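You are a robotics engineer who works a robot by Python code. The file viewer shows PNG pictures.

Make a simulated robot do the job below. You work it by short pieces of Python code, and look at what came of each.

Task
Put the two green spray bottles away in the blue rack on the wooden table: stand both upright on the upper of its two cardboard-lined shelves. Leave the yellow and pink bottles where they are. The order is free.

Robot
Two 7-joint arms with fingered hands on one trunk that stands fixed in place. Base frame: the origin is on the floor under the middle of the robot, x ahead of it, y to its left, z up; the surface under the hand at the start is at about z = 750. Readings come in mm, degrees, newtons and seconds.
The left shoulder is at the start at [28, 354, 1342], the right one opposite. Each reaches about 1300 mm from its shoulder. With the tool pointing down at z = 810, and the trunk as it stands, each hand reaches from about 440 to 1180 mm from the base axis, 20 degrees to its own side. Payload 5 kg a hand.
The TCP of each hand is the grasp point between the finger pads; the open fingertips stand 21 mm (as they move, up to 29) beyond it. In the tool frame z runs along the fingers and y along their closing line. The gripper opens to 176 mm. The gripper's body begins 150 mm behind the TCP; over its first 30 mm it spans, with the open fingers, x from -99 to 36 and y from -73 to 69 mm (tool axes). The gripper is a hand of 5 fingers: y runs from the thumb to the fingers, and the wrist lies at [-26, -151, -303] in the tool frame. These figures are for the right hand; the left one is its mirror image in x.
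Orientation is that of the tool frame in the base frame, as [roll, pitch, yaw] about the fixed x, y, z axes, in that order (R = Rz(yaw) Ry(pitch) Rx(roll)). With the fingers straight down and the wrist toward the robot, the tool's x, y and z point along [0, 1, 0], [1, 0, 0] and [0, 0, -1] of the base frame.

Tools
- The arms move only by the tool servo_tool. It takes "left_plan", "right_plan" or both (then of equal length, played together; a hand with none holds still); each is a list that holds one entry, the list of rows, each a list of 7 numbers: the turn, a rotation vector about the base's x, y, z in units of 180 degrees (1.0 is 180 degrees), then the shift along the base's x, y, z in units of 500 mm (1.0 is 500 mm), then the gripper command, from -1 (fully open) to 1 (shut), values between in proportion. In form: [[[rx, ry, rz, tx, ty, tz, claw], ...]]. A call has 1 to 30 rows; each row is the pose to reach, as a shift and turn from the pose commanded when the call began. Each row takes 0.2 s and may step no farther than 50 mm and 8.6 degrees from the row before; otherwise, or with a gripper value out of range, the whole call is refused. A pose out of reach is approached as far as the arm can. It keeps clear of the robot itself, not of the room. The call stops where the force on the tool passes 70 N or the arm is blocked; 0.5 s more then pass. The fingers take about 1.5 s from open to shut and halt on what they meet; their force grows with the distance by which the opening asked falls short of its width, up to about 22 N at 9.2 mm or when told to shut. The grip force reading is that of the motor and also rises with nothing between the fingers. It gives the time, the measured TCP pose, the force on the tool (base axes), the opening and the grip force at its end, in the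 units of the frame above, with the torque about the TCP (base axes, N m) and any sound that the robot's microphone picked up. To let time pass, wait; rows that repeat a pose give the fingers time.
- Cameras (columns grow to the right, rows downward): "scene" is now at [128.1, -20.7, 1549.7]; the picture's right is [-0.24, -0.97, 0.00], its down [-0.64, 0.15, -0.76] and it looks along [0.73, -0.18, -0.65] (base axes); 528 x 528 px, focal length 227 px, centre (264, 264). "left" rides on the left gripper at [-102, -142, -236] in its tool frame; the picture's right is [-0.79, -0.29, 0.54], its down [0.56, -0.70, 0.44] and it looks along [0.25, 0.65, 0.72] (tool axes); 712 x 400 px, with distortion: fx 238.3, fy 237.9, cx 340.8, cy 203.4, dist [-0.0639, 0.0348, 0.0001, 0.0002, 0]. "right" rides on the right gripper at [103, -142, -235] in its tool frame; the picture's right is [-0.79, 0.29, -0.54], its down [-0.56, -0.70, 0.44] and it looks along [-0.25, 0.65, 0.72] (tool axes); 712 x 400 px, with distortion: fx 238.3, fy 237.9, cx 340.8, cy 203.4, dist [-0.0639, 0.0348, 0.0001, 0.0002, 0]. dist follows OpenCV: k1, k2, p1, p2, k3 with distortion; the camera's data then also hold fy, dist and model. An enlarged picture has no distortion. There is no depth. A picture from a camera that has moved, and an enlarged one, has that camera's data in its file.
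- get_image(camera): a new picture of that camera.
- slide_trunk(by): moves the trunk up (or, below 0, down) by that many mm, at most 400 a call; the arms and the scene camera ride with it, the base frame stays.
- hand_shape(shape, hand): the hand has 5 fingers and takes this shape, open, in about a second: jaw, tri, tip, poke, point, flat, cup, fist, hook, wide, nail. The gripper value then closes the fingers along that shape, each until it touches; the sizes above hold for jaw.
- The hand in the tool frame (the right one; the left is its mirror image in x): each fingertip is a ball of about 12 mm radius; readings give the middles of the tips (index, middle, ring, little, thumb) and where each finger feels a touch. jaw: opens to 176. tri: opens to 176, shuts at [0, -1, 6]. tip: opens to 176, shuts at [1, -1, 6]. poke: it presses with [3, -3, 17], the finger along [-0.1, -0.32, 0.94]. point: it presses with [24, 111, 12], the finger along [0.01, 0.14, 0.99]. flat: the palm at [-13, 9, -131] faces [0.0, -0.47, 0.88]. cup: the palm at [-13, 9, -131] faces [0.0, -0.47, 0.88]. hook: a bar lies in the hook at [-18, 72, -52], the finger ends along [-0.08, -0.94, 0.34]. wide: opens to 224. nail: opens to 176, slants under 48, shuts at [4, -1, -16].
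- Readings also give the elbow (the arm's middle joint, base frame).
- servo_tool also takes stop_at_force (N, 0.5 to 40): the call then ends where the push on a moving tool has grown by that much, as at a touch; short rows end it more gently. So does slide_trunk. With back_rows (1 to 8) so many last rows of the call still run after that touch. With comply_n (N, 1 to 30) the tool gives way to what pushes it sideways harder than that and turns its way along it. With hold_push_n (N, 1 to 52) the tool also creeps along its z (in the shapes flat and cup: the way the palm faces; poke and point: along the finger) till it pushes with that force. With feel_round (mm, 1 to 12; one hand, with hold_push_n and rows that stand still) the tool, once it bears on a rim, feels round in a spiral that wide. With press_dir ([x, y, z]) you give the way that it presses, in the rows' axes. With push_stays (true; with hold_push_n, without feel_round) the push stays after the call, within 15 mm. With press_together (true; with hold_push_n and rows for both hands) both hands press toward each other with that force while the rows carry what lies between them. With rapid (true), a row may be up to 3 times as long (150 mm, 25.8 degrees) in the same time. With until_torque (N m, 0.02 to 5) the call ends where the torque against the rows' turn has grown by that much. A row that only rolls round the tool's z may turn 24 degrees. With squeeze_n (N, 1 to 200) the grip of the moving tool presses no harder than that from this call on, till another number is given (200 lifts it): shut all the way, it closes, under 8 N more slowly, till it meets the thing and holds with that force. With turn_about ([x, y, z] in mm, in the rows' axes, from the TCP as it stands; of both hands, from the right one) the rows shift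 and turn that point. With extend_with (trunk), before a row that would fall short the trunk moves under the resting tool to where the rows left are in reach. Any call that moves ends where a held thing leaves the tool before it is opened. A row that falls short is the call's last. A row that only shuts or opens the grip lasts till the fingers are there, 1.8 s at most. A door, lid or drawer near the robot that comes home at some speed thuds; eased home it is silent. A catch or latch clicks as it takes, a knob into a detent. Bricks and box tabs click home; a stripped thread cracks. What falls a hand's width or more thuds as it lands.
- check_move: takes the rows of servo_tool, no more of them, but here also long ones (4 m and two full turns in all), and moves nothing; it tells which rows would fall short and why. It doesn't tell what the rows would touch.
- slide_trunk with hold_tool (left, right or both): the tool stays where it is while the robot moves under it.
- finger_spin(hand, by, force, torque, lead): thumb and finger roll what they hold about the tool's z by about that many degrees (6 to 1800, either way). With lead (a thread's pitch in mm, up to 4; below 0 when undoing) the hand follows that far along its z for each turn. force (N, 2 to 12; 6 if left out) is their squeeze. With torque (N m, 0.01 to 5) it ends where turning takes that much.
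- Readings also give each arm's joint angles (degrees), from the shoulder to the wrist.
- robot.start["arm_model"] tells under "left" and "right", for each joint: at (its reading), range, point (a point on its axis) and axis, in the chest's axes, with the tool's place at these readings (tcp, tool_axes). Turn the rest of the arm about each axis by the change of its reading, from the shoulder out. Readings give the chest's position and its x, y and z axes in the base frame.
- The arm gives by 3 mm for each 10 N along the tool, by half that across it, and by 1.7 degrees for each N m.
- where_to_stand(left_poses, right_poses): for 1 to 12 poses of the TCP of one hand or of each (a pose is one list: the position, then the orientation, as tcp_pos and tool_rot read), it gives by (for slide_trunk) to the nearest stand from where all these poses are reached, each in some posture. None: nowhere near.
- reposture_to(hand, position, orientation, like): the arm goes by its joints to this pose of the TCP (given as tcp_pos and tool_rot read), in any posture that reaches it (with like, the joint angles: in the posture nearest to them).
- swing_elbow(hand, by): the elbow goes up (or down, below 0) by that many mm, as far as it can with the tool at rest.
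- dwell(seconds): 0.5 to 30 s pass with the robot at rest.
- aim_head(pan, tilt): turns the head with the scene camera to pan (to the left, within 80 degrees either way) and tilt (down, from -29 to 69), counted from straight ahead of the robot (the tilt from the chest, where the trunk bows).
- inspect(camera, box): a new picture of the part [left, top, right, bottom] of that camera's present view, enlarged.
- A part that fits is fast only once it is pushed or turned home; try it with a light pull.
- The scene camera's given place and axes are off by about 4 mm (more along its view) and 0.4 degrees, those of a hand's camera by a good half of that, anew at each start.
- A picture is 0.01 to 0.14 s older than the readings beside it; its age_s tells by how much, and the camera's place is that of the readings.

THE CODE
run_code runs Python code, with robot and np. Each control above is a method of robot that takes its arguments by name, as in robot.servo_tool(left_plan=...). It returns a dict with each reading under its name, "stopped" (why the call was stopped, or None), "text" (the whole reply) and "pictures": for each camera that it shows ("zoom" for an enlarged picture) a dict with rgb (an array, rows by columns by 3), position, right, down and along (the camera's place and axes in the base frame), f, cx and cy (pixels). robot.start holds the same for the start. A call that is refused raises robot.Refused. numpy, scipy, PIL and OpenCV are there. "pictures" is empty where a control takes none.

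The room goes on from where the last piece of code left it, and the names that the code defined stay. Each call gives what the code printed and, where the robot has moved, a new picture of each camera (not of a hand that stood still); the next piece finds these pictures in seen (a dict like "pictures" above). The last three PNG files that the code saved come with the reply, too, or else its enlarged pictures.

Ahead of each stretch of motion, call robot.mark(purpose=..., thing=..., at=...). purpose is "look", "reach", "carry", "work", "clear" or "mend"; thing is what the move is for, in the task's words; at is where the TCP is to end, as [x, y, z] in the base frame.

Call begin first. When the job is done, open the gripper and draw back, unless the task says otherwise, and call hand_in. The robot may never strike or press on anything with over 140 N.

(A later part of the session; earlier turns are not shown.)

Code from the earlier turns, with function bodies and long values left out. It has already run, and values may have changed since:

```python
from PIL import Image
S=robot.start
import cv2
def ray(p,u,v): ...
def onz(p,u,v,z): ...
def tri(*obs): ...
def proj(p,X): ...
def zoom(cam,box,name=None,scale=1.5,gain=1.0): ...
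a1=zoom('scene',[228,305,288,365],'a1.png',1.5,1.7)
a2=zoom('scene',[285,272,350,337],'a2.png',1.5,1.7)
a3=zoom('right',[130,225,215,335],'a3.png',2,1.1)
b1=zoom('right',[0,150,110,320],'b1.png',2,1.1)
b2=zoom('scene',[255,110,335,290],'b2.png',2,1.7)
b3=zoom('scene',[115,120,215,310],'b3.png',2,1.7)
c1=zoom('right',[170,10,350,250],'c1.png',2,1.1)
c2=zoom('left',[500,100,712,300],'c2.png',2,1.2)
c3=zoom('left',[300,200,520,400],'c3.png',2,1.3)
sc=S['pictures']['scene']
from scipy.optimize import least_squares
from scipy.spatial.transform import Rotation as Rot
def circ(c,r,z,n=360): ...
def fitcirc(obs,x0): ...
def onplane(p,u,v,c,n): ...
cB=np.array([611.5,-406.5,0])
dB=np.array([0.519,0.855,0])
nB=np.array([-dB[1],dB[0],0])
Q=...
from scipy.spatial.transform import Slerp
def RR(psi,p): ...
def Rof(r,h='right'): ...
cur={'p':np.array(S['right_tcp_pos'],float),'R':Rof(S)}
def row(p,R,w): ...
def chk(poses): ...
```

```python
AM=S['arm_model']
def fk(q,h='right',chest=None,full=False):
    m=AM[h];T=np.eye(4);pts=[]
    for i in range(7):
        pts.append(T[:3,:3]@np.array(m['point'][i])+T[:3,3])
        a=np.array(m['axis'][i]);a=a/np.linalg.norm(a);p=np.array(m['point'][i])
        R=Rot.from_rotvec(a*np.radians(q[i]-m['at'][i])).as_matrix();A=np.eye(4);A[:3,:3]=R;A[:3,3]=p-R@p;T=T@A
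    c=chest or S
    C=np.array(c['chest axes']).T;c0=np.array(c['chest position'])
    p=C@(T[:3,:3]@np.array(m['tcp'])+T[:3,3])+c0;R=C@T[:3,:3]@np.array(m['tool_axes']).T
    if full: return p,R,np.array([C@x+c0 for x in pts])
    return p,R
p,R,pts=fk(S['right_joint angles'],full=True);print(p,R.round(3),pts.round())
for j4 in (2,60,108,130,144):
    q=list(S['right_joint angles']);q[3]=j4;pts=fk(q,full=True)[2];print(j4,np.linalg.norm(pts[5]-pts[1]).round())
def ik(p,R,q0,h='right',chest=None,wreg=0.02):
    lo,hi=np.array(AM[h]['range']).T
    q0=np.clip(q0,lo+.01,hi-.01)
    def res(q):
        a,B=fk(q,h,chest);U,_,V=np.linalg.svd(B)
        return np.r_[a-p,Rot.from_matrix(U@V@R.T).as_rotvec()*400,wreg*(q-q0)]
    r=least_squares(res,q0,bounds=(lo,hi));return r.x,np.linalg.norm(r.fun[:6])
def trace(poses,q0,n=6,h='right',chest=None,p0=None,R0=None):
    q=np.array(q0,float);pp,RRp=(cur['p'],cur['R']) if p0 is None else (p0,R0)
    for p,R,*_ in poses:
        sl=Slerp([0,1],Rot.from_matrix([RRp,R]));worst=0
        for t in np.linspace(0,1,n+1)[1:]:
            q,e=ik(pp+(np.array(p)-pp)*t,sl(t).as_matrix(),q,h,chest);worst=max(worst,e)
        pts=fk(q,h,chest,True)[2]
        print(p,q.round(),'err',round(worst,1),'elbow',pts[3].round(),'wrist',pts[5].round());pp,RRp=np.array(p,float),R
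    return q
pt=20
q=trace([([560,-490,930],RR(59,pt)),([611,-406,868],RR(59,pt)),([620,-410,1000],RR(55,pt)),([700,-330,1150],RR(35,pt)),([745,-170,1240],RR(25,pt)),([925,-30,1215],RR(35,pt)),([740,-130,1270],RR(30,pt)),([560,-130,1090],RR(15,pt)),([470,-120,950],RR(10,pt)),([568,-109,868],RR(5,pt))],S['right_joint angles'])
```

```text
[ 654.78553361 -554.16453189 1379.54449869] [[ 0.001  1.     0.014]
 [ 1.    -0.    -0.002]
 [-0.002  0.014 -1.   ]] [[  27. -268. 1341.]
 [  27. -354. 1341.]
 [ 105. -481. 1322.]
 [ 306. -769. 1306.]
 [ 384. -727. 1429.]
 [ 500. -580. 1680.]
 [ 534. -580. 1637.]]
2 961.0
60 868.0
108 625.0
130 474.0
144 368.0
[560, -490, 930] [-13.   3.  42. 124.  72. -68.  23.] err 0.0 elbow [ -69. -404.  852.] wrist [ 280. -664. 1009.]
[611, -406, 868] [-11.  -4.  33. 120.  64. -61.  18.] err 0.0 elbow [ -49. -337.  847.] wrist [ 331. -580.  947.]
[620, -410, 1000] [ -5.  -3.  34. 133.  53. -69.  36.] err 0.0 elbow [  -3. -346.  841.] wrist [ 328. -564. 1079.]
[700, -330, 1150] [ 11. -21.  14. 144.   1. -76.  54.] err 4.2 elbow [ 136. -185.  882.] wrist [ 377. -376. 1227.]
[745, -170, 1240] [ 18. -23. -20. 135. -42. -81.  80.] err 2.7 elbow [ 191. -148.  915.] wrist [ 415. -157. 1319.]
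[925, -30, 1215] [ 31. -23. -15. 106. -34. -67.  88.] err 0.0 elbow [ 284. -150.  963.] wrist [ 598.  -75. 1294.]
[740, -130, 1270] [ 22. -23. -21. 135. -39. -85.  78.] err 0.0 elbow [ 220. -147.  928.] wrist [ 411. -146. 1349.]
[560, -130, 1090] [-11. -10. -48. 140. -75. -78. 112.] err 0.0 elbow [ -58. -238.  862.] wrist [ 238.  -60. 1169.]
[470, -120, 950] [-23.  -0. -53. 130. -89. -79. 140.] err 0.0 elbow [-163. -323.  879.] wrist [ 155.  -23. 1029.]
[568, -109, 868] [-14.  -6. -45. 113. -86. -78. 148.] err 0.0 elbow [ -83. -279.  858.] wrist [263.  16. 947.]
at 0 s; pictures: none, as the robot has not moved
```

```python
R0=Rof(S);tips=np.array(S['right_fingertips'])@R0.T+np.array(S['right_tcp_pos'])
zz=zoom('scene',[365,100,465,200],'d1.png',1.5,2.0)
im=zz['rgb'].copy()
for u,v in proj(zz,tips): cv2.circle(im,(int(u),int(v)),4,(255,0,0),-1)
Image.fromarray(im).save('d1.png')
pt=20
pathB=[([560,-490,930],RR(59,pt),90),([611,-406,868],RR(59,pt),90),([610,-415,1000],RR(57,pt),0),([680,-330,1110],RR(52,pt),0),([715,-130,1200],RR(45,pt),0),([760,-60,1245],RR(40,pt),0),([925,-30,1240],RR(40,pt),0),([925,-30,1212],RR(40,pt),0)]
pathA=[([770,-120,1262],RR(35,pt),90),([620,-100,1130],RR(20,pt),90),([470,-120,950],RR(7,pt),90),([568,-109,868],RR(5,pt),90),([570,-109,1020],RR(5,pt),0),([700,-110,1190],RR(15,pt),0),([780,-140,1245],RR(20,pt),0),([925,-170,1240],RR(22,pt),0),([925,-170,1212],RR(22,pt),0)]
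chk(pathB);chk(pathB+pathA)
q=trace(pathB+pathA,S['right_joint angles'])
```

```text
every row is in reach
right fingertips at the last pose, as now bent (base frame): [[996.0, -101.0, 1220.0], [989.0, -107.0, 1191.0], [977.0, -118.0, 1166.0], [945.0, -141.0, 1152.0], [863.0, 50.0, 1210.0]]
every row is in reach
right fingertips at the last pose, as now bent (base frame): [[971.0, -259.0, 1220.0], [962.0, -263.0, 1191.0], [947.0, -270.0, 1166.0], [909.0, -282.0, 1152.0], [890.0, -75.0, 1210.0]]
[560, -490, 930] [-13.   3.  42. 124.  72. -68.  23.] err 0.0 elbow [ -69. -404.  852.] wrist [ 280. -664. 1009.]
[611, -406, 868] [-11.  -4.  33. 120.  64. -61.  18.] err 0.0 elbow [ -49. -337.  847.] wrist [ 331. -580.  947.]
[610, -415, 1000] [ -6.  -1.  35. 133.  56. -70.  36.] err 0.0 elbow [ -10. -364.  842.] wrist [ 324. -579. 1079.]
[680, -330, 1110] [  7.  -7.  22. 140.  31. -78.  51.] err 0.0 elbow [ 110. -309.  849.] wrist [ 381. -468. 1189.]
[715, -130, 1200] [ 13. -23. -10. 140. -14. -78.  63.] err 0.0 elbow [ 149. -153.  899.] wrist [ 401. -231. 1279.]
[760, -60, 1245] [ 21. -23. -21. 131. -29. -80.  76.] err 0.0 elbow [ 209. -147.  923.] wrist [ 438. -133. 1324.]
[925, -30, 1240] [ 34. -23. -13. 107. -26. -69.  82.] err 0.0 elbow [ 301. -154.  973.] wrist [ 603. -103. 1319.]
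[925, -30, 1212] [ 31. -22. -13. 107. -26. -66.  82.] err 0.0 elbow [ 286. -160.  959.] wrist [ 603. -103. 1291.]
[770, -120, 1262] [ 24. -22. -17. 132. -31. -83.  76.] err 0.0 elbow [ 232. -154.  930.] wrist [ 443. -165. 1341.]
[620, -100, 1130] [ -5. -18. -42. 137. -66. -74. 102.] err 0.0 elbow [  -0. -180.  872.] wrist [ 293.  -59. 1209.]
[470, -120, 950] [-25.  -4. -52. 128. -92. -79. 141.] err 0.0 elbow [-174. -292.  887.] wrist [ 160.   -6. 1029.]
[568, -109, 868] [-16.  -7. -44. 113. -87. -76. 148.] err 0.0 elbow [ -94. -267.  863.] wrist [263.  16. 947.]
[570, -109, 1020] [-13. -14. -47. 126. -87. -79. 128.] err 0.0 elbow [ -73. -206.  873.] wrist [ 265.   16. 1099.]
[700, -110, 1190] [ 10. -23. -36. 130. -66. -81.  99.] err 0.0 elbow [ 120. -139.  898.] wrist [ 378.  -40. 1269.]
[780, -140, 1245] [ 22. -23. -24. 127. -51. -82.  89.] err 0.0 elbow [ 219. -146.  928.] wrist [ 453.  -99. 1324.]
[925, -170, 1240] [ 34. -19. -12. 111. -40. -73.  91.] err 0.0 elbow [ 306. -184.  962.] wrist [ 596. -140. 1319.]
[925, -170, 1212] [ 31. -18. -12. 110. -40. -71.  93.] err 0.0 elbow [ 290. -189.  948.] wrist [ 596. -140. 1291.]
at 0 s; pictures: scene, d1.png
```

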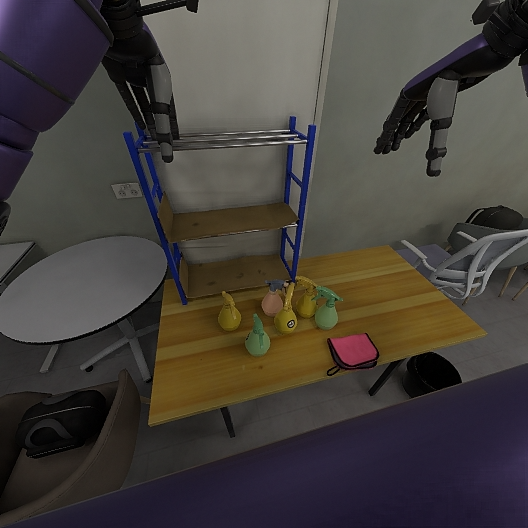

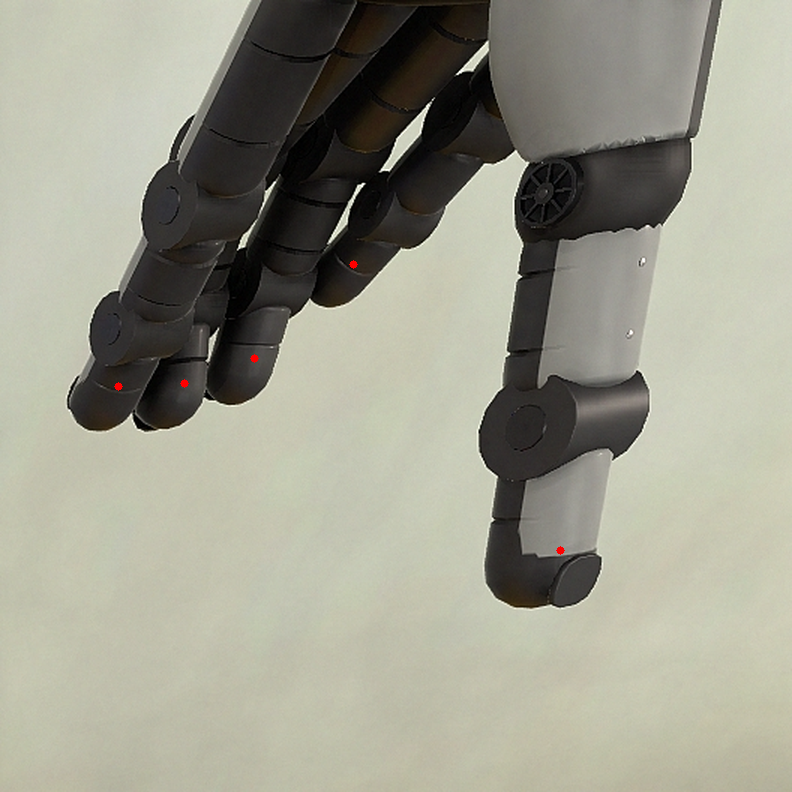

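```python
from scipy.interpolate import PchipInterpolator, CubicSpline
def brief(r):
    for k in r:
        if k.startswith('right_') or k in('stopped','time_s','left_tcp_pos','left_contact_force','chest position'): print(k,r[k])
robot.mark(purpose='reach',thing='green spray bottle (right one)',at=[611,-406,868])
r=robot.hand_shape(shape='tri',hand='right');print(r['text'])
```

```text
time_s: 0.9
left_tcp_pos: [857.2, 65.5, 1388.7]
left_tool_rot: [-179.9, -0.1, 90.0]
left_contact_force: [-0.7, 0.1, -0.5]
left_torque: [0.03, 0.03, -0.01]
left_width: 175.6
left_finger_force: 0.0
left_shape: jaw
left_fingertips: [[-10.5, 100.2, 5.7], [18.7, 100.3, 6.6], [48.1, 101.3, 0.0], [74.5, 97.7, -32.7], [-0.3, -100.9, 4.7]]
left_joint angles: [93.0, 6.3, -44.1, 78.1, 41.3, -113.6, 45.5]
left_elbow: [529.4, 383.5, 1378.4]
right_tcp_pos: [674.3, -554.7, 1369.4]
right_tool_rot: [-179.8, 0.3, 89.7]
right_contact_force: [0.8, 0.2, 0.2]
right_torque: [-0.11, 0.01, -0.01]
right_width: 174.3
right_finger_force: 0.0
right_shape: tri
right_fingertips: [[14.8, 98.3, 6.2], [-15.1, 99.7, 6.7], [-44.1, -12.8, -94.8], [-64.5, -14.9, -97.7], [0.0, -101.3, 3.9]]
right_joint angles: [77.7, 57.8, -24.1, 108.2, 70.1, -114.4, 30.9]
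right_elbow: [304.8, -767.0, 1307.4]
trunk travel left (down, up): [-500.0, 301.0]
chest position: [26.7, 0.0, 1341.1]
chest axes: [[0.999, -0.0002, -0.0441], [0.0002, 1.0, 0.0001], [0.0441, -0.0001, 0.999]]
head pan, tilt: [-13.8, 40.0]
at 1 s; pictures: scene
```

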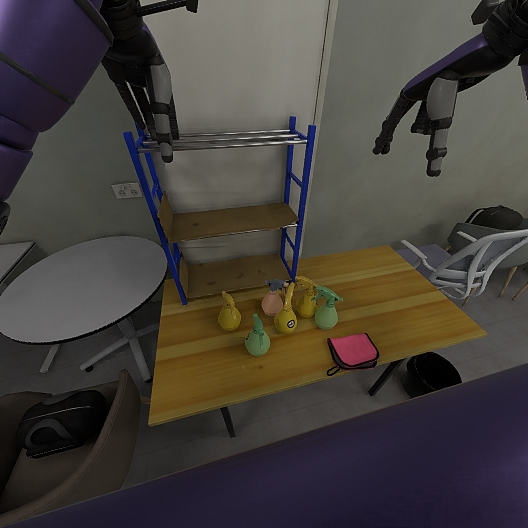

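```python
def plan(wps,w0,step=42,ang=7.0,nmin=3,ease=True):
    # wps: list of (p,R,w); smooth curve from the commanded pose
    ps=[cur['p']]+[np.array(a[0],float) for a in wps];Rs=Rot.from_matrix([cur['R']]+[a[1] for a in wps]);ws=[w0]+[a[2] for a in wps]
    d=[max(np.linalg.norm(ps[i+1]-ps[i])/step,np.degrees((Rs[i+1]*Rs[i].inv()).magnitude())/ang,1e-3) for i in range(len(wps))]
    s=np.r_[0,np.cumsum(d)];f=PchipInterpolator(s,np.array(ps));sl=Slerp(s,Rs)
    n=max(nmin,int(np.ceil(s[-1]))+(2 if ease else 0))
    v=np.ones(n)
    if ease and n>=5: v[0]=.45;v[1]=.85;v[-1]=.35;v[-2]=.7
    t=np.minimum(np.cumsum(v)/v.sum()*s[-1],s[-1])
    return [(f(x),sl(x).as_matrix(),float(np.interp(x,s,ws))) for x in t]
def run(poses,**kw):
    r=robot.servo_tool(right_plan=[[row(*q) for q in poses]],**kw)
    if r['stopped']: cur['p']=np.array(r['right_tcp_pos'],float);cur['R']=Rof(r)
    else: cur['p']=np.array(poses[-1][0],float);cur['R']=poses[-1][1]
    brief(r);print('aim',cur['p'].round(1),'rot err',np.degrees(Rot.from_matrix(Rof(r)@cur['R'].T).as_rotvec()).round(1));return r
pt=15
RB=RR(59,pt);gB=np.array([611.5,-406.5,876])-4*dB
preB=gB-85*RB[:,2]
ps=plan([(preB+[-5,-30,110],RR(62,pt+12),110),(preB,RB,90)],176)
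print(len(ps),preB)
chk(ps)
pathB=[(preB,RB,90),(gB,RB,90),([605,-415,990],RR(57,pt),0),([680,-320,1100],RR(52,pt),0),([715,-130,1200],RR(45,pt),0),([760,-60,1250],RR(40,pt),0),([925,-30,1245],RR(40,pt),0),([925,-30,1218],RR(40,pt),0)]
chk(pathB)
```

```text
15 [ 567.13747086 -480.29660282  897.99961883]
right hand would fall short: row 13, 14, 15 (row 13: joint 3 at its end (1 is at the shoulder); short by 39.0 mm and 4.0 degrees; another posture of the arm reaches the last pose; with extend_with the robot looks for a place from which the rows are in reach)
right fingertips at the last pose, as now bent (base frame): [[656.0, -523.0, 910.0], [654.0, -530.0, 881.0], [503.0, -561.0, 879.0], [495.0, -568.0, 861.0], [482.0, -425.0, 896.0]]
every row is in reach
right fingertips at the last pose, as now bent (base frame): [[995.0, -100.0, 1230.0], [991.0, -105.0, 1201.0], [838.0, -86.0, 1200.0], [828.0, -90.0, 1181.0], [863.0, 50.0, 1216.0]]
at 1 s; pictures: scene
```

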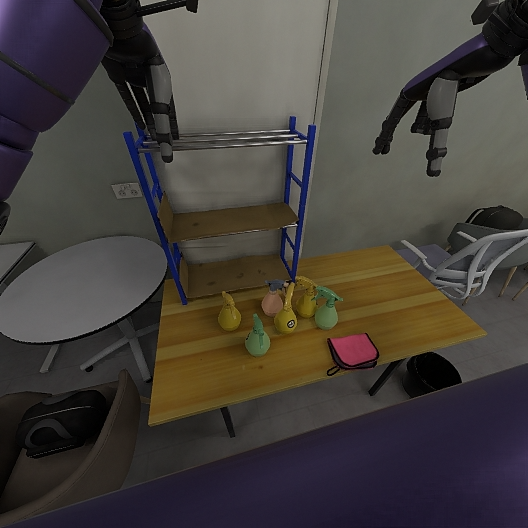

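```python
def chk(poses,q=True):
    r=robot.check_move(right_plan=[[row(*a) for a in poses]]);print(r['text'].split('\n')[0]);return r
r0=chk(ps);print(r0.keys())
for name,w in dict(
 direct=[(preB,RB,90)],
 early=[([680,-540,1200],RR(65,35),130),(preB+[-5,-20,70],RR(59,pt),100),(preB,RB,90)],
 early2=[([700,-520,1250],RR(65,20),130),(preB+[-5,-20,70],RR(59,pt),100),(preB,RB,90)],
 late=[([640,-540,1100],RR(75,60),130),(preB,RB,90)],
 ).items():
    pp=plan(w,176);print(name,len(pp));chk(pp);chk(pp+pathB[1:])
q0=r['right_joint angles']
for j2 in (0,15,30,45,60):
    qq,e=ik(preB,RB,np.array([-13,j2,42+j2*.5,124,72,-68,23.]));pts=fk(qq,full=True)[2];print(qq.round(),round(e,2),pts[3].round())
```

```text
right hand would fall short: row 13, 14, 15 (row 13: joint 3 at its end (1 is at the shoulder); short by 39.0 mm and 4.0 degrees; another posture of the arm reaches the last pose; with extend_with the robot looks for a place from which the rows are in reach)
dict_keys(['stopped', 'text', 'right hand would fall short', 'right fingertips at the last pose, as now bent (base frame)', 'pictures'])
direct 14
right hand would fall short: row 12, 13, 14 (row 12: joint 3 at its end (1 is at the shoulder); short by 39.0 mm and 6.0 degrees; another posture of the arm reaches the last pose; with extend_with the robot looks for a place from which the rows are in reach)
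right hand would fall short: row 12, 13, 14, 15, 16, 17, 18 (row 12: joint 3 at its end (1 is at the shoulder); short by 39.0 mm and 6.0 degrees; another posture of the arm reaches the last pose; with extend_with the robot looks for a place from which the rows are in reach)
early 19
every row is in reach
right hand would fall short: row 23, 24, 25, 26 (row 23: joint 3, 4, 5 at its end (1 is at the shoulder); short by 126.0 mm and 4.0 degrees; another posture of the arm reaches the last pose; with extend_with the robot looks for a place from which the rows are in reach)
early2 22
right hand would fall short: row 18, 19, 20, 21, 22 (row 18: joint 3 at its end (1 is at the shoulder); short by 6.0 mm and 0.0 degrees; another posture of the arm reaches the last pose; with extend_with the robot looks for a place from which the rows are in reach)
right hand would fall short: row 18, 19, 20, 21, 22, 23, 24, 25, 26, 27, 28, 29 (row 18: joint 3 at its end (1 is at the shoulder); short by 6.0 mm and 0.0 degrees; another posture of the arm reaches the last pose; with extend_with the robot looks for a place from which the rows are in reach)
late 16
right hand would fall short: row 13, 14, 15, 16 (row 13: joint 3, 7 at its end (1 is at the shoulder); short by 7.0 mm and 2.0 degrees; another posture of the arm reaches the last pose; with extend_with the robot looks for a place from which the rows are in reach)
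right hand would fall short: row 13, 14, 15, 16, 17, 18, 19, 20 (row 13: joint 3, 7 at its end (1 is at the shoulder); short by 7.0 mm and 2.0 degrees; another posture of the arm reaches the last pose; with extend_with the robot looks for a place from which the rows are in reach)
[-12.  -1.  42. 118.  77. -66.  16.] 0.0 [ -62. -370.  849.]
[-13.   1.  41. 118.  78. -64.  17.] 0.0 [ -73. -383.  851.]
[-15.   2.  39. 118.  79. -61.  17.] 0.0 [ -86. -399.  855.]
[-17.   5.  37. 118.  80. -58.  18.] 0.0 [-100. -418.  861.]
[-19.   7.  35. 118.  82. -55.  18.] 0.0 [-115. -440.  869.]
at 1 s; pictures: scene
```

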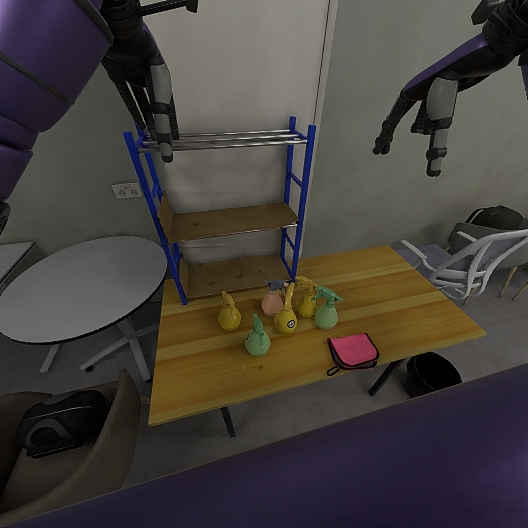

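```python
def fkc(q,chest=None):
    p,R,pts=fk(q,'right',chest,True);C=Rot.from_euler('y',0.82,degrees=True).as_matrix()
    return C@p,C@R,pts@C.T
def ikc(p,R,q0,**kw):
    C=Rot.from_euler('y',0.82,degrees=True).as_matrix();return ik(C.T@np.array(p),C.T@R,np.array(q0,float),**kw)
print(fkc(q0)[0],r['right_tcp_pos'])
pre1=gB-120*RB[:,2]+[0,0,30]
print(pre1)
qq=np.array([-13,0,42,124,72,-68,23.]);sol=[]
for j2 in range(0,80,10):
    g=qq.copy();g[1]=j2+0.;
    for _ in range(8):
        g[1]=j2;g,e=ikc(pre1,RB,g)
    qq=g;sol.append(g);print(g.round(),round(e,2),fkc(g)[2][3].round())
for g in (sol[1],sol[2],sol[3]):
    print('path')
    for t in np.linspace(0,1,9):
        p,R,pts=fkc(np.array(q0)*(1-t)+g*t);print(p.round(),(p+R@[15,110,10]).round(),(p+R@[0,-110,10]).round(),pts[3].round())
```

```text
[ 673.66081425 -554.44690334 1370.08551895] [674.3, -554.7, 1369.4]
[ 549.72537063 -509.27520398  937.05828541]
[-12.   0.  48. 122.  80. -71.  19.] 0.0 [ -54. -385.  851.]
[-20.   8.  41. 122.  85. -59.  21.] 0.0 [-113. -450.  876.]
[-28.  19.  35. 122.  91. -45.  22.] 0.0 [-164. -534.  924.]
[-35.  29.  30. 122.  99. -32.  20.] 0.0 [-189. -612.  982.]
[-41.  38.  26. 122. 109. -21.  14.] 0.0 [-193. -674. 1039.]
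[-45.  44.  25. 122. 122. -15.   4.] 0.0 [-186. -713. 1081.]
[-47.  48.  24. 122. 137. -11.  -9.] 0.0 [-179. -735. 1106.]
[-49.  51.  23. 122. 151.  -9. -22.] 0.0 [-172. -749. 1123.]
path
[ 674. -554. 1370.] [ 784. -540. 1360.] [ 564. -554. 1360.] [ 325. -769. 1302.]
[ 702. -473. 1308.] [ 808. -440. 1303.] [ 594. -489. 1296.] [ 346. -739. 1228.]
[ 712. -405. 1252.] [ 814. -360. 1255.] [ 605. -429. 1235.] [ 344. -706. 1145.]
[ 709. -356. 1202.] [ 809. -309. 1216.] [ 604. -382. 1180.] [ 317. -670. 1062.]
[ 699. -334. 1158.] [ 800. -292. 1181.] [ 593. -351. 1131.] [ 264. -631.  985.]
[ 684. -339. 1113.] [ 788. -312. 1141.] [ 577. -342. 1086.] [ 190. -589.  922.]
[ 660. -373. 1061.] [ 767. -367. 1088.] [ 553. -355. 1039.] [  97. -545.  880.]
[ 618. -432. 1001.] [ 726. -451. 1022.] [ 517. -390.  988.] [  -6. -499.  864.]
[ 550. -509.  937.] [ 651. -554.  949.] [ 460. -444.  934.] [-113. -450.  876.]
path
[ 674. -554. 1370.] [ 784. -540. 1360.] [ 564. -554. 1360.] [ 325. -769. 1302.]
[ 703. -476. 1296.] [ 810. -443. 1290.] [ 595. -491. 1285.] [ 336. -746. 1226.]
[ 712. -407. 1229.] [ 814. -363. 1231.] [ 605. -432. 1214.] [ 325. -721. 1145.]
[ 706. -358. 1173.] [ 806. -310. 1184.] [ 600. -382. 1153.] [ 289. -695. 1065.]
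[ 693. -332. 1126.] [ 794. -291. 1146.] [ 586. -349. 1102.] [ 228. -666.  994.]
[ 675. -336. 1082.] [ 780. -309. 1107.] [ 567. -338. 1059.] [ 147. -635.  939.]
[ 650. -369. 1037.] [ 758. -363. 1062.] [ 543. -350. 1018.] [  50. -603.  906.]
[ 611. -428.  987.] [ 719. -447. 1007.] [ 509. -386.  976.] [ -57. -569.  900.]
[ 550. -509.  937.] [ 651. -554.  949.] [ 460. -444.  934.] [-164. -534.  924.]
path
[ 674. -554. 1370.] [ 784. -540. 1360.] [ 564. -554. 1360.] [ 325. -769. 1302.]
[ 703. -479. 1287.] [ 809. -445. 1280.] [ 594. -495. 1276.] [ 327. -753. 1226.]
[ 709. -412. 1213.] [ 811. -366. 1213.] [ 603. -436. 1199.] [ 307. -736. 1147.]
[ 700. -362. 1152.] [ 801. -314. 1162.] [ 595. -387. 1133.] [ 263. -717. 1073.]
[ 684. -336. 1104.] [ 786. -294. 1123.] [ 577. -353. 1082.] [ 198. -698. 1010.]
[ 664. -338. 1062.] [ 769. -311. 1086.] [ 556. -340. 1040.] [ 114. -678.  965.]
[ 639. -369. 1021.] [ 748. -364. 1045.] [ 531. -350. 1003.] [  16. -657.  943.]
[ 603. -428.  979.] [ 711. -447.  998.] [ 502. -386.  968.] [ -87. -635.  948.]
[ 550. -509.  937.] [ 651. -554.  949.] [ 460. -444.  934.] [-189. -612.  982.]
at 1 s; pictures: none, as the robot has not moved
```

```python
def post(p,R,j2,g=None):
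    g=np.array([-13,0,42,124,72,-68,23.]) if g is None else g.copy()
    for _ in range(10):
        g[1]=j2;g,e=ikc(p,R,g)
    return g,e
for p,R in [([520,-560,970],RR(59,15)),([520,-600,1020],RR(62,20)),([540,-620,1080],RR(62,20)),([560,-600,1050],RR(55,15)),([520,-560,1050],RR(60,25))]:
  for j2 in (20,35):
    g,e=post(p,R,j2);T=np.linspace(0,1,15);F=[fkc(np.array(q0)*(1-t)+g*t) for t in T]
    tip=np.array([a+B@[15,115,15] for a,B,_ in F]);tc=np.array([a for a,_,_ in F])
    u=np.array(p)-tc[0];u=u/np.linalg.norm(u);dev=np.linalg.norm(np.cross(tc-tc[0],u),axis=1).max()
    print(p,g.round(),round(e,1),'elbow',F[-1][2][3].round(),'dev',round(dev),'maxx',tip[tip[:,0].argmax()].round(),'post dist',np.hypot(tip[:,0]-850,tip[:,1]+350).min().round())
```

```text
[520, -560, 970] [-28.  18.  44. 122.  95. -53.  22.] 0.0 elbow [-165. -533.  924.] dev 216 maxx [ 811. -388. 1252.] post dist 43.0
[520, -560, 970] [-40.  31.  38. 122. 108. -35.  16.] 0.0 elbow [-213. -633. 1016.] dev 217 maxx [ 807. -432. 1263.] post dist 52.0
[520, -600, 1020] [-18.  19.  53. 121.  90. -70.  28.] 0.0 elbow [ -92. -548.  900.] dev 179 maxx [ 806. -419. 1280.] post dist 56.0
[520, -600, 1020] [-34.  32.  47. 121. 101. -50.  25.] 0.0 elbow [-176. -640.  995.] dev 192 maxx [ 806. -452. 1279.] post dist 59.0
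[540, -620, 1080] [ -8.  21.  56. 121.  86. -80.  34.] 0.0 elbow [ -16. -563.  890.] dev 150 maxx [ 804. -437. 1305.] post dist 73.0
[540, -620, 1080] [-25.  33.  51. 121.  96. -59.  34.] 0.0 elbow [-122. -647.  971.] dev 171 maxx [ 806. -435. 1271.] post dist 71.0
[560, -600, 1050] [-17.  19.  49. 124.  85. -61.  36.] 0.0 elbow [ -88. -543.  897.] dev 195 maxx [ 818. -384. 1270.] post dist 37.0
[560, -600, 1050] [-33.  32.  44. 124.  95. -40.  36.] 0.0 elbow [-168. -642.  992.] dev 203 maxx [ 818. -414. 1257.] post dist 40.0
[520, -560, 1050] [-18.  20.  52. 131.  81. -71.  37.] 0.0 elbow [ -95. -550.  902.] dev 173 maxx [ 806. -419. 1283.] post dist 56.0
[520, -560, 1050] [-35.  33.  48. 131.  88. -50.  40.] 0.0 elbow [-182. -646. 1004.] dev 178 maxx [ 810. -424. 1253.] post dist 58.0
at 1 s; pictures: none, as the robot has not moved
```

```python
p1=np.array([540,-620,1080.]);R1=RR(62,20);g,e=post(p1,R1,24)
r=robot.reposture_to(hand='right',position=p1.tolist(),orientation=Rot.from_matrix(R1).as_euler('xyz',degrees=True).tolist(),like=g.tolist())
brief(r);cur['p']=p1;cur['R']=R1
ps=plan([(preB+[-15,-40,45],RR(60,pt+1),110),(preB,RB,90)],176)
chk(ps);chk(ps+pathB[1:])
```

```text
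stopped None
time_s 11.2
left_tcp_pos [857.2, 66.0, 1388.4]
left_contact_force [1.1, 0.6, -0.1]
right_tcp_pos [540.2, -620.0, 1079.5]
right_tool_rot [-179.9, -69.9, 61.9]
right_contact_force [0.3, -0.4, 0.1]
right_torque [-0.04, 0.0, -0.02]
right_width 174.3
right_finger_force 0.1
right_shape tri
right_fingertips [[15.4, 99.8, 5.3], [-15.1, 99.7, 6.7], [-42.6, -13.7, -97.7], [-64.2, -14.5, -108.1], [-0.5, -101.9, 4.1]]
right_joint angles [-44.9, 45.1, 50.8, 121.1, 111.0, -38.5, 27.3]
right_elbow [-197.3, -727.1, 1098.0]
chest position [27.5, -0.2, 1341.5]
every row is in reach
every row is in reach
at 11 s; pictures: scene, right
```

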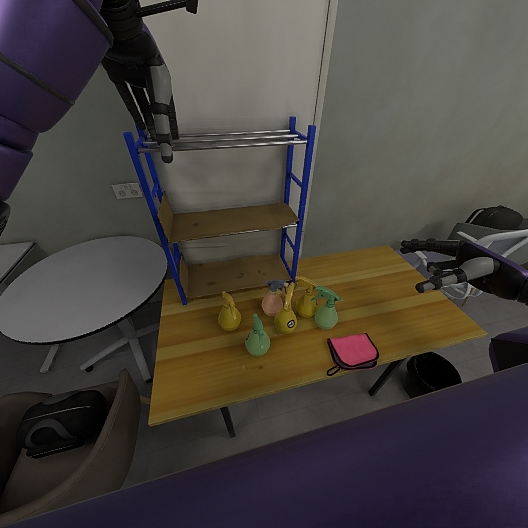

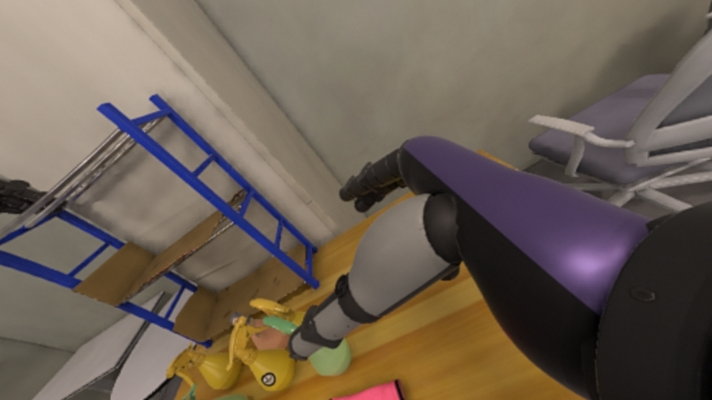

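```python
e1=zoom('right',[60,170,270,330],'e1.png',2,1.3)
robot.mark(purpose='reach',thing='green spray bottle (right one)',at=gB.round().tolist())
r=run(ps)
e2=zoom('right',[220,150,440,370],'e2.png',2,1.3)
def overlay(p,c,d,name,zb=750):
    im=p['rgb'].copy()
    for rr,z in ((47,25),(16,105),(16,123)):
        for u,v in proj(p,circ(c,rr,zb+z,60)): cv2.circle(im,(int(u),int(v)),1,(255,0,0),-1)
    for dd,z in ((-38,150.5),(65,179),(73,108)):
        u,v=proj(p,[c[0]+dd*d[0],c[1]+dd*d[1],zb+z])[0];cv2.circle(im,(int(u),int(v)),3,(0,0,255),-1)
    Image.fromarray(im).save(name)
overlay(e2,cB,dB,'e2.png')
```

```text
stopped None
time_s 13.9
left_tcp_pos [857.2, 66.0, 1388.4]
left_contact_force [-0.2, 0.6, -0.2]
right_tcp_pos [565.7, -480.6, 898.6]
right_tool_rot [-178.8, -74.8, 58.1]
right_contact_force [-0.4, -0.3, -0.4]
right_torque [0.0, 0.02, 0.01]
right_width 88.8
right_finger_force 0.0
right_shape tri
right_fingertips [[15.2, 57.4, 7.0], [-15.8, 56.9, 7.1], [-44.6, -12.4, -97.5], [-63.5, -13.6, -108.1], [0.1, -57.5, 5.4]]
right_joint angles [-35.3, 34.0, 21.0, 119.5, 101.5, -22.4, 16.0]
right_elbow [-189.2, -644.2, 996.7]
chest position [27.5, -0.1, 1341.3]
aim [ 567.1 -480.3  898. ] rot err [-0.   0.4  0.3]
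at 14 s; pictures: scene, right, e1.png, e2.png
```

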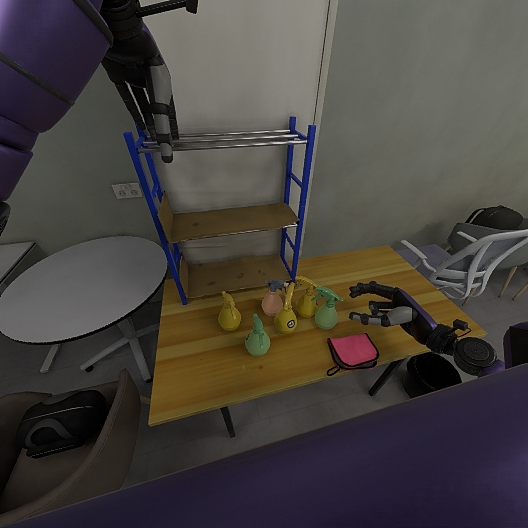

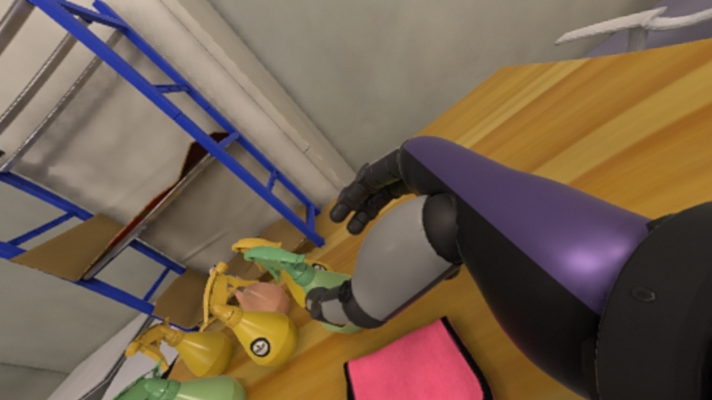

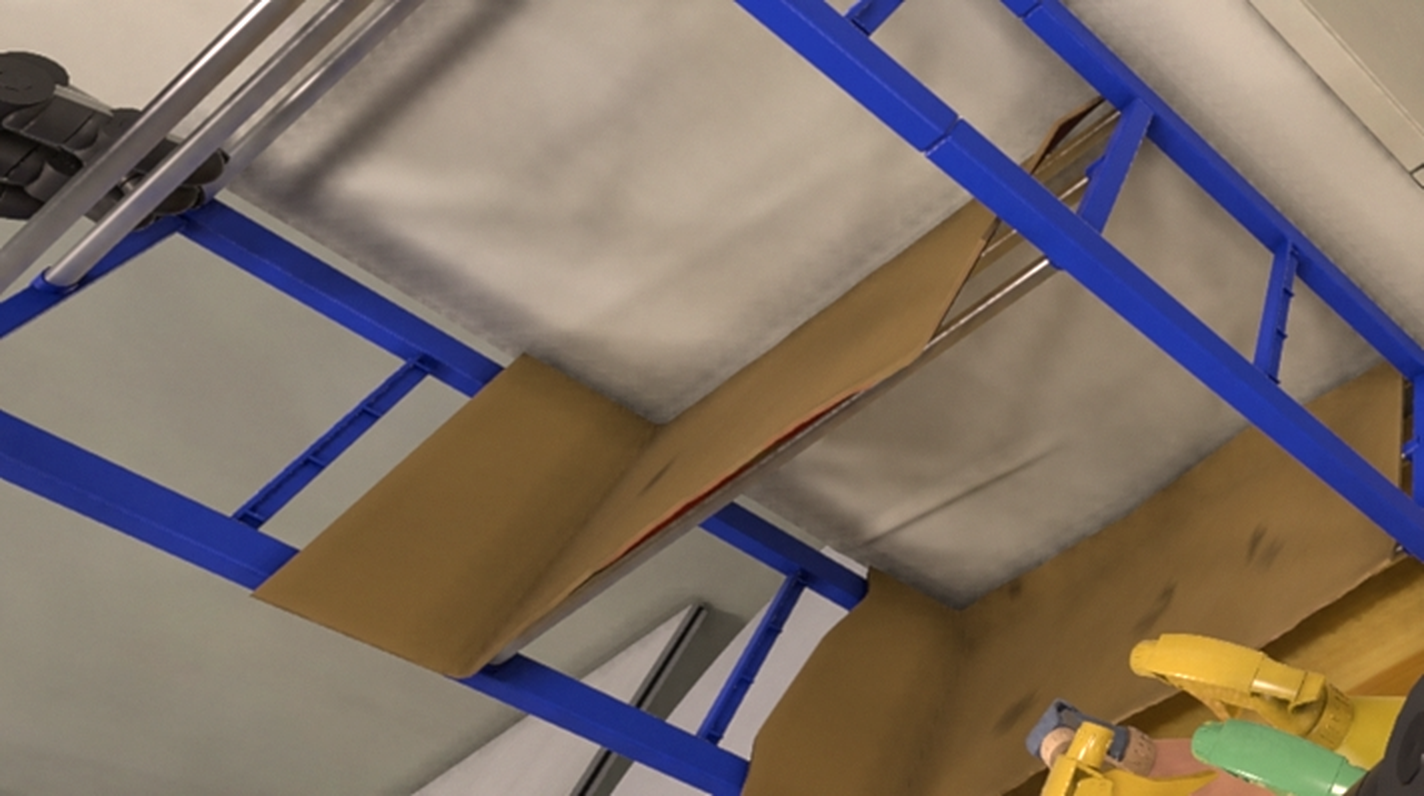

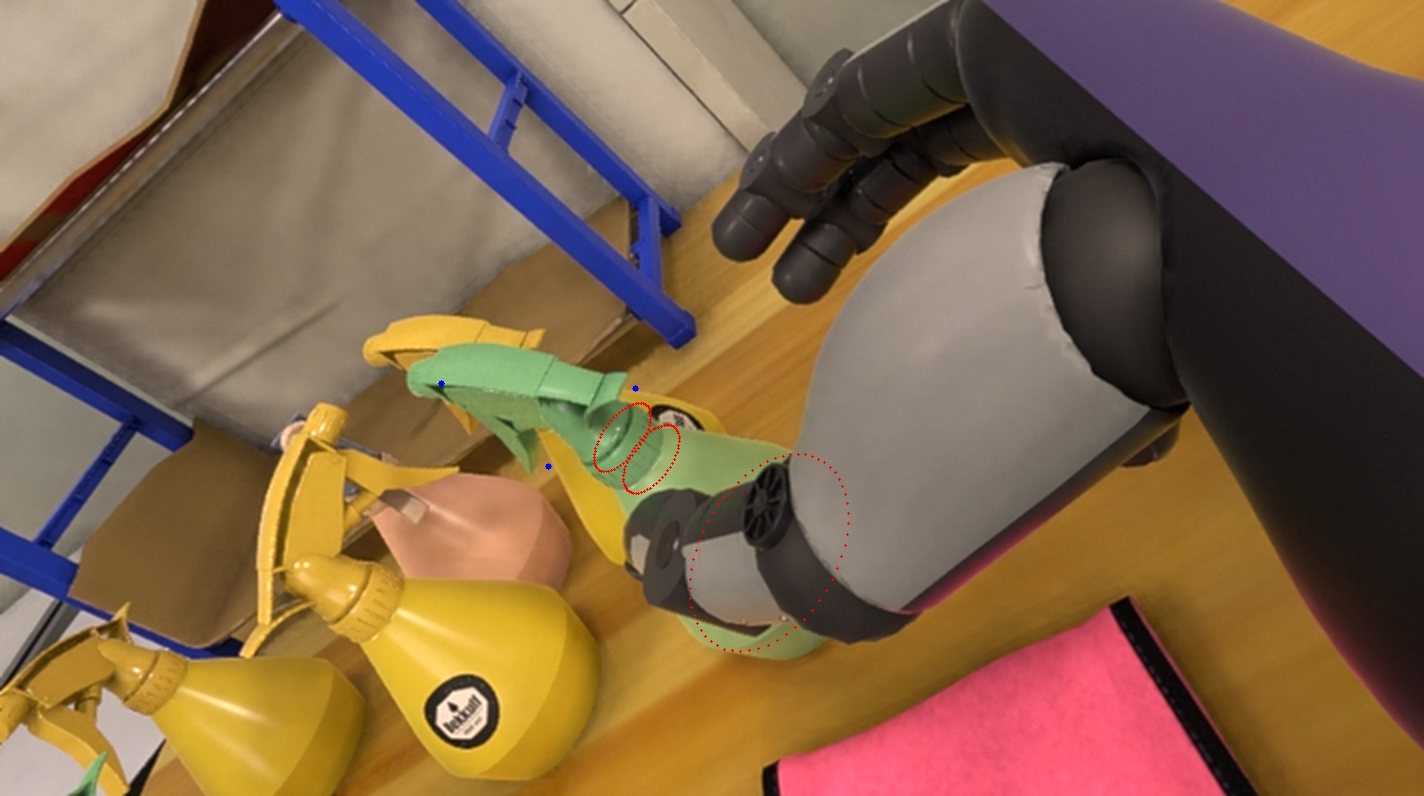

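```python
e3=zoom('right',[232,230,332,310],'e3.png',2,1.2)
e4=zoom('scene',[305,265,435,345],'e4.png',2,1.8)
for k,v in {'tail':[(a3,757,664),(e2,619,385)],'noz':[(a3,618,364),(e2,411,374)],'trig':[(a2,320,351),(e2,531,470)],'foot':[(a3,982,72),(e2,678,348)],'YMtail':[(a3,48,305),(e2,246,655)],'YMnoz':[(a3,482,130),(e2,330,409)]}.items(): print(k,*tri(*v))
print(e2['f'],e2['position'])
```

```text
tail [ 588.9 -439.3  908.5] [1.4, 1.4]
noz [ 639.9 -352.9  944. ] [2.2, 2.2]
trig [ 643.2 -340.1  864.3] [2.0, 2.0]
foot [ 839.7 -354.7  752.5] [8.7, 8.7]
YMtail [ 597.3 -220.8  907.7] [1.4, 1.4]
YMnoz [ 682.1 -276.   940. ] [1.6, 1.6]
837.8 [ 342.5 -581.7 1058.9]
at 14 s; pictures: e3.png, e4.png
```

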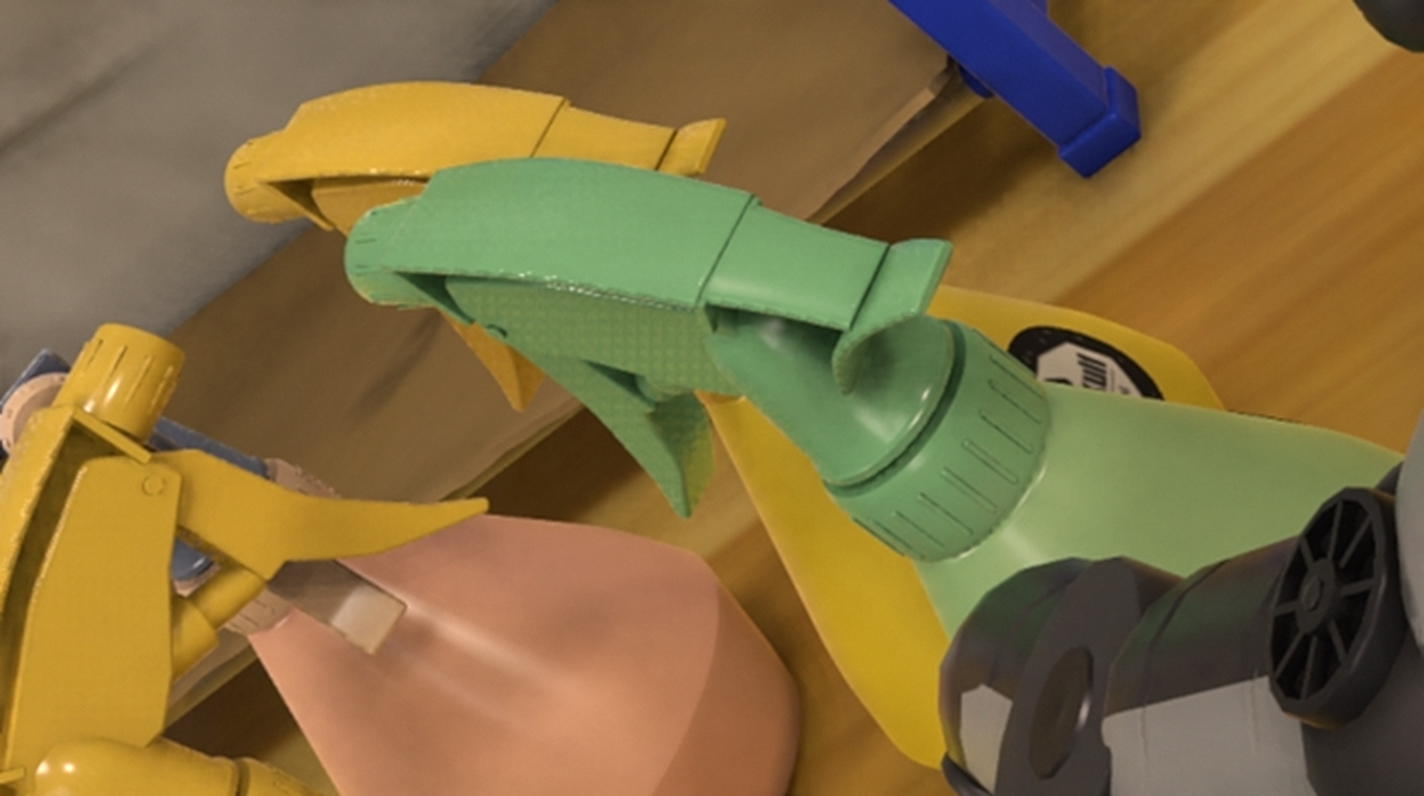

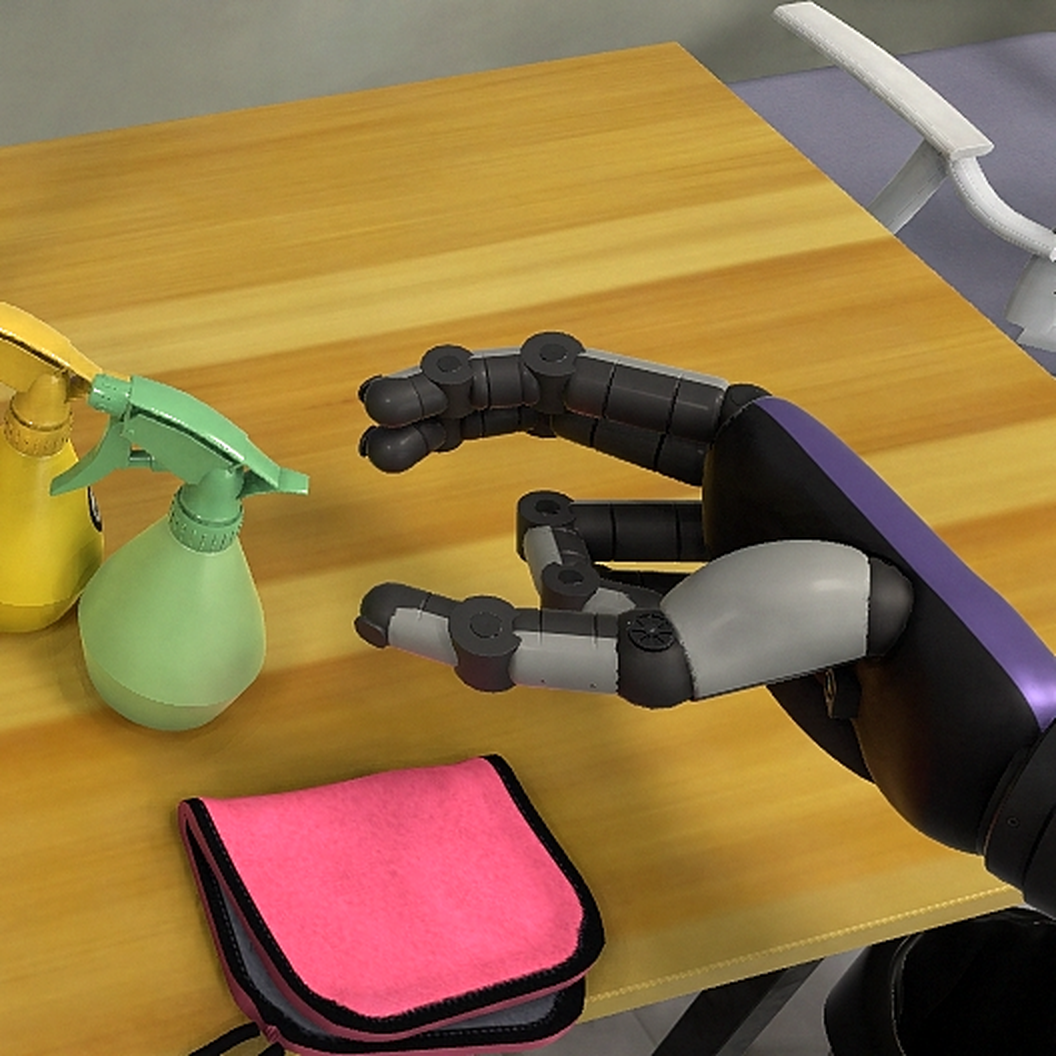

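```python
OBS={
'FRtop':[('s',b2,630,90),('r',c1,762,150)],
'BRtop':[('s',b2,515,39),('r',c1,900,58)],
'stain':[('s',b3,697,579),('r',c1,127,131),('l',c3,710,234),('r',e1,657,477)],
'shFR':[('s',b2,555,644),('l',c2,953,353)],
'shBR':[('s',b2,460,541),('l',c2,500,125)],
'shBL':[('s',b3,575,520),('l',c3,527,161),('r',e1,660,425)],
'flap':[('s',b3,526,393),('l',c3,437,118),('r',e1,524,352)],
'flapF':[('s',b3,486,527),('r',e1,252,596)],
'jFL':[('s',b2,563,563),('l',c2,987,253),('r',e1,927,153)],
'jFR':[('s',b2,589,561),('l',c2,1039,230),('r',e1,961,119)],
'lowstain':[('s',b3,787,908),('r',c1,195,453),('r',e1,1017,714)],
'Atail':[('s',a1,355,115),('r',b1,541,413)],
'Anoz':[('s',a1,450,388),('r',b1,152,621)],
'Atrig':[('s',a1,452,581),('r',b1,256,677)],
'BcovN':[('s',a2,611,300),('r',a3,690,591),('r',e3,700,306)],
'BcovF':[('s',a2,615,262),('r',a3,748,560),('r',e3,757,197)],
'BtailF':[('s',a2,708,322),('r',a3,777,653),('r',e3,950,243)],
'YRcovF':[('s',a2,349,119),('r',a3,762,270),('r',e3,568,99)],
'YMtrig':[('r',a3,533,190),('r',e3,487,505)],
'YLtail':[('s',b3,853,955),('r',b1,634,92),('l',c3,1079,569)],
'YLnoz':[('s',b3,905,1024),('r',b1,405,238),('l',c3,1283,778)],
'cloth1':[('s',e4,497,757),('r',e2,1124,598)],
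'cloth2':[('s',e4,187,802),('r',e2,767,769)],
}
def fix(p,d):
    B=np.stack([p['right'],p['down'],p['along']],1);q=dict(p)
    q['position']=np.array(p['position'])+B@d[:3];B2=B@Rot.from_rotvec(np.radians(d[3:])).as_matrix()
    q['right'],q['down'],q['along']=B2.T;return q
idx={'s':0,'r':6,'l':12}
def BA(OBS):
    names=list(OBS);X0=np.array([tri(*[o[1:] for o in OBS[n]])[0] for n in names])
    sig=np.r_[[3,3,5,.3,.3,.3],[2,2,2.5,.2,.2,.2],[2,2,2.5,.2,.2,.2]]
    def res(x):
        out=list(x[:18]/sig);X=x[18:].reshape(-1,3)
        for n,Xi in zip(names,X):
            for c,p,u,v in OBS[n]:
                o,d=ray(fix(p,x[idx[c]:idx[c]+6]),u,v);w=Xi-o;out+=list((w-d*(w@d))/1.0)
        return np.array(out)
    s=least_squares(res,np.r_[np.zeros(18),X0.ravel()],loss='soft_l1')
    X=s.x[18:].reshape(-1,3);k=18
    for n,Xi in zip(names,X):
        m=len(OBS[n]);print(n,Xi.round(1),np.linalg.norm(s.fun[k:k+3*m].reshape(-1,3),axis=1).round(1));k+=3*m
    print(s.x[:18].reshape(3,6).round(2));return s.x[:18]
D=BA(OBS)
F=lambda c,p:fix(p,D[idx[c]:idx[c]+6])
print('B collar top',fitcirc([(F('s',a2),[(507,358),(520,385),(555,400),(590,395),(609,375)]),(F('r',a3),[(650,585),(660,610),(690,621),(762,555),(752,532),(660,548)]),(F('r',e3),[(832,493),(870,488),(915,455),(950,400),(966,350)])],[608,-411,880,15]))
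print('B collar bot',fitcirc([(F('s',a2),[(498,400),(515,425),(548,438),(585,432),(602,415)]),(F('r',e3),[(920,560),(965,555),(1010,515),(1040,460),(1050,410)])],[608,-411,860,15]))
print('B wide',fitcirc([(F('s',a2),[(364,560),(390,612),(440,648),(510,668),(580,658),(625,630),(643,590)]),(F('r',a3),[(544,630),(560,700),(660,740),(770,705),(835,625),(848,560),(810,487),(600,522)])],[608,-411,790,45]))
Rn=Rof(r);tips=np.array(r['right_fingertips'])@Rn.T+np.array(r['right_tcp_pos'])
print(proj(F('s',e4),tips).round(),proj(F('r',e2),tips).round(),tips.round(1))
print(tri((F('s',e4),388,400),(F('r',e2),742,232)),tri((F('s',e4),390,450),(F('r',e2),802,274)))
```

```text
FRtop [ 847.3 -349.1 1422.1] [0.2 0.2]
BRtop [1011.3 -345.4 1422.1] [0.3 0.3]
stain [ 929.1   48.6 1094.5] [0.5 0.5 0.6 0.3]
shFR [ 827.8 -336.2 1119.3] [0.7 0.7]
shBR [1033.6 -338.2 1093.5] [0.4 0.4]
shBL [1034.9  134.6 1096.1] [0.4 0.8 0.4]
flap [1035.8  143.8 1193.6] [0.5 1.1 0.5]
flapF [ 824.5  145.8 1202.1] [0.5 0.5]
jFL [ 840.5 -340.9 1168.5] [0.7 1.  0.3]
jFR [ 842.3 -358.9 1167.2] [0.6 2.5 7. ]
lowstain [895.8  33.3 798.8] [0.8 0.6 1.4]
Atail [ 599.7 -110.1  910.4] [0.1 0.1]
Anoz [ 497.9 -110.5  941.2] [0.7 0.7]
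Atrig [ 490.4 -109.7  867.8] [0. 0.]
BcovN [ 593.9 -406.3  924.4] [0.3 0.7 0.9]
BcovF [ 607.9 -415.   924.4] [0.3 0.2 0.3]
BtailF [ 589.9 -439.   910.4] [0.4 0.4 0.1]
YRcovF [ 683.2 -361.3  924.5] [0.4 0.4 0.3]
YMtrig [ 684.9 -278.9  869.5] [0.4 0.4]
YLtail [729.6 -15.1 908.9] [1.2 1.2 0.3]
YLnoz [631.4 -41.2 942.6] [0.8 1.1 0.4]
cloth1 [ 513.1 -534.4  764.9] [0.4 0.4]
cloth2 [ 526.4 -378.   764.7] [0.2 0.2]
[[ 2.72 -0.21  1.05  0.06  0.05  0.03]
 [-1.11  1.3  -0.86 -0.02 -0.38  0.16]
 [-1.42 -0.3   2.56 -0.26 -0.28 -0.29]]
B collar top (array([ 605.3, -403.1,  885. ,   15.5]), array([ 0.2,  1.6,  0.9, -0.1,  0.1, -1. ,  0.2,  0.9,  0.3, -0.1, -0.8,
       -0.6, -0.7, -0.1, -0.6, -0.1]))
B collar bot (array([ 604.5, -403.3,  867.2,   15.9]), array([ 0. ,  0.6, -0. , -0.3,  0.7, -0.8,  0.1,  0.3, -0.3, -0.2]))
B wide (array([ 606. , -402.9,  787.2,   46.5]), array([-0.7,  1. ,  0.4, -0.3, -1. ,  0.1,  0.4, -0.7,  0.7,  0.2,  0.6,
       -0.8, -0.5,  0.9, -0.4]))
[[396. 402.]
 [397. 449.]
 [653. 618.]
 [678. 650.]
 [400. 615.]] [[ 743.  232.]
 [ 805.  275.]
 [1057.  387.]
 [1141.  416.]
 [ 674.  536.]] [[ 620.6 -500.7  911.1]
 [ 615.9 -507.3  881.2]
 [ 500.9 -565.1  881.2]
 [ 492.  -577.5  865.7]
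 [ 519.  -446.7  897.6]]
(array([ 624. , -499.3,  909.5]), [0.2, 0.2]) (array([ 618.1, -505.7,  880. ]), [1.0, 1.0])
at 14 s; pictures: none, as the robot has not moved
```

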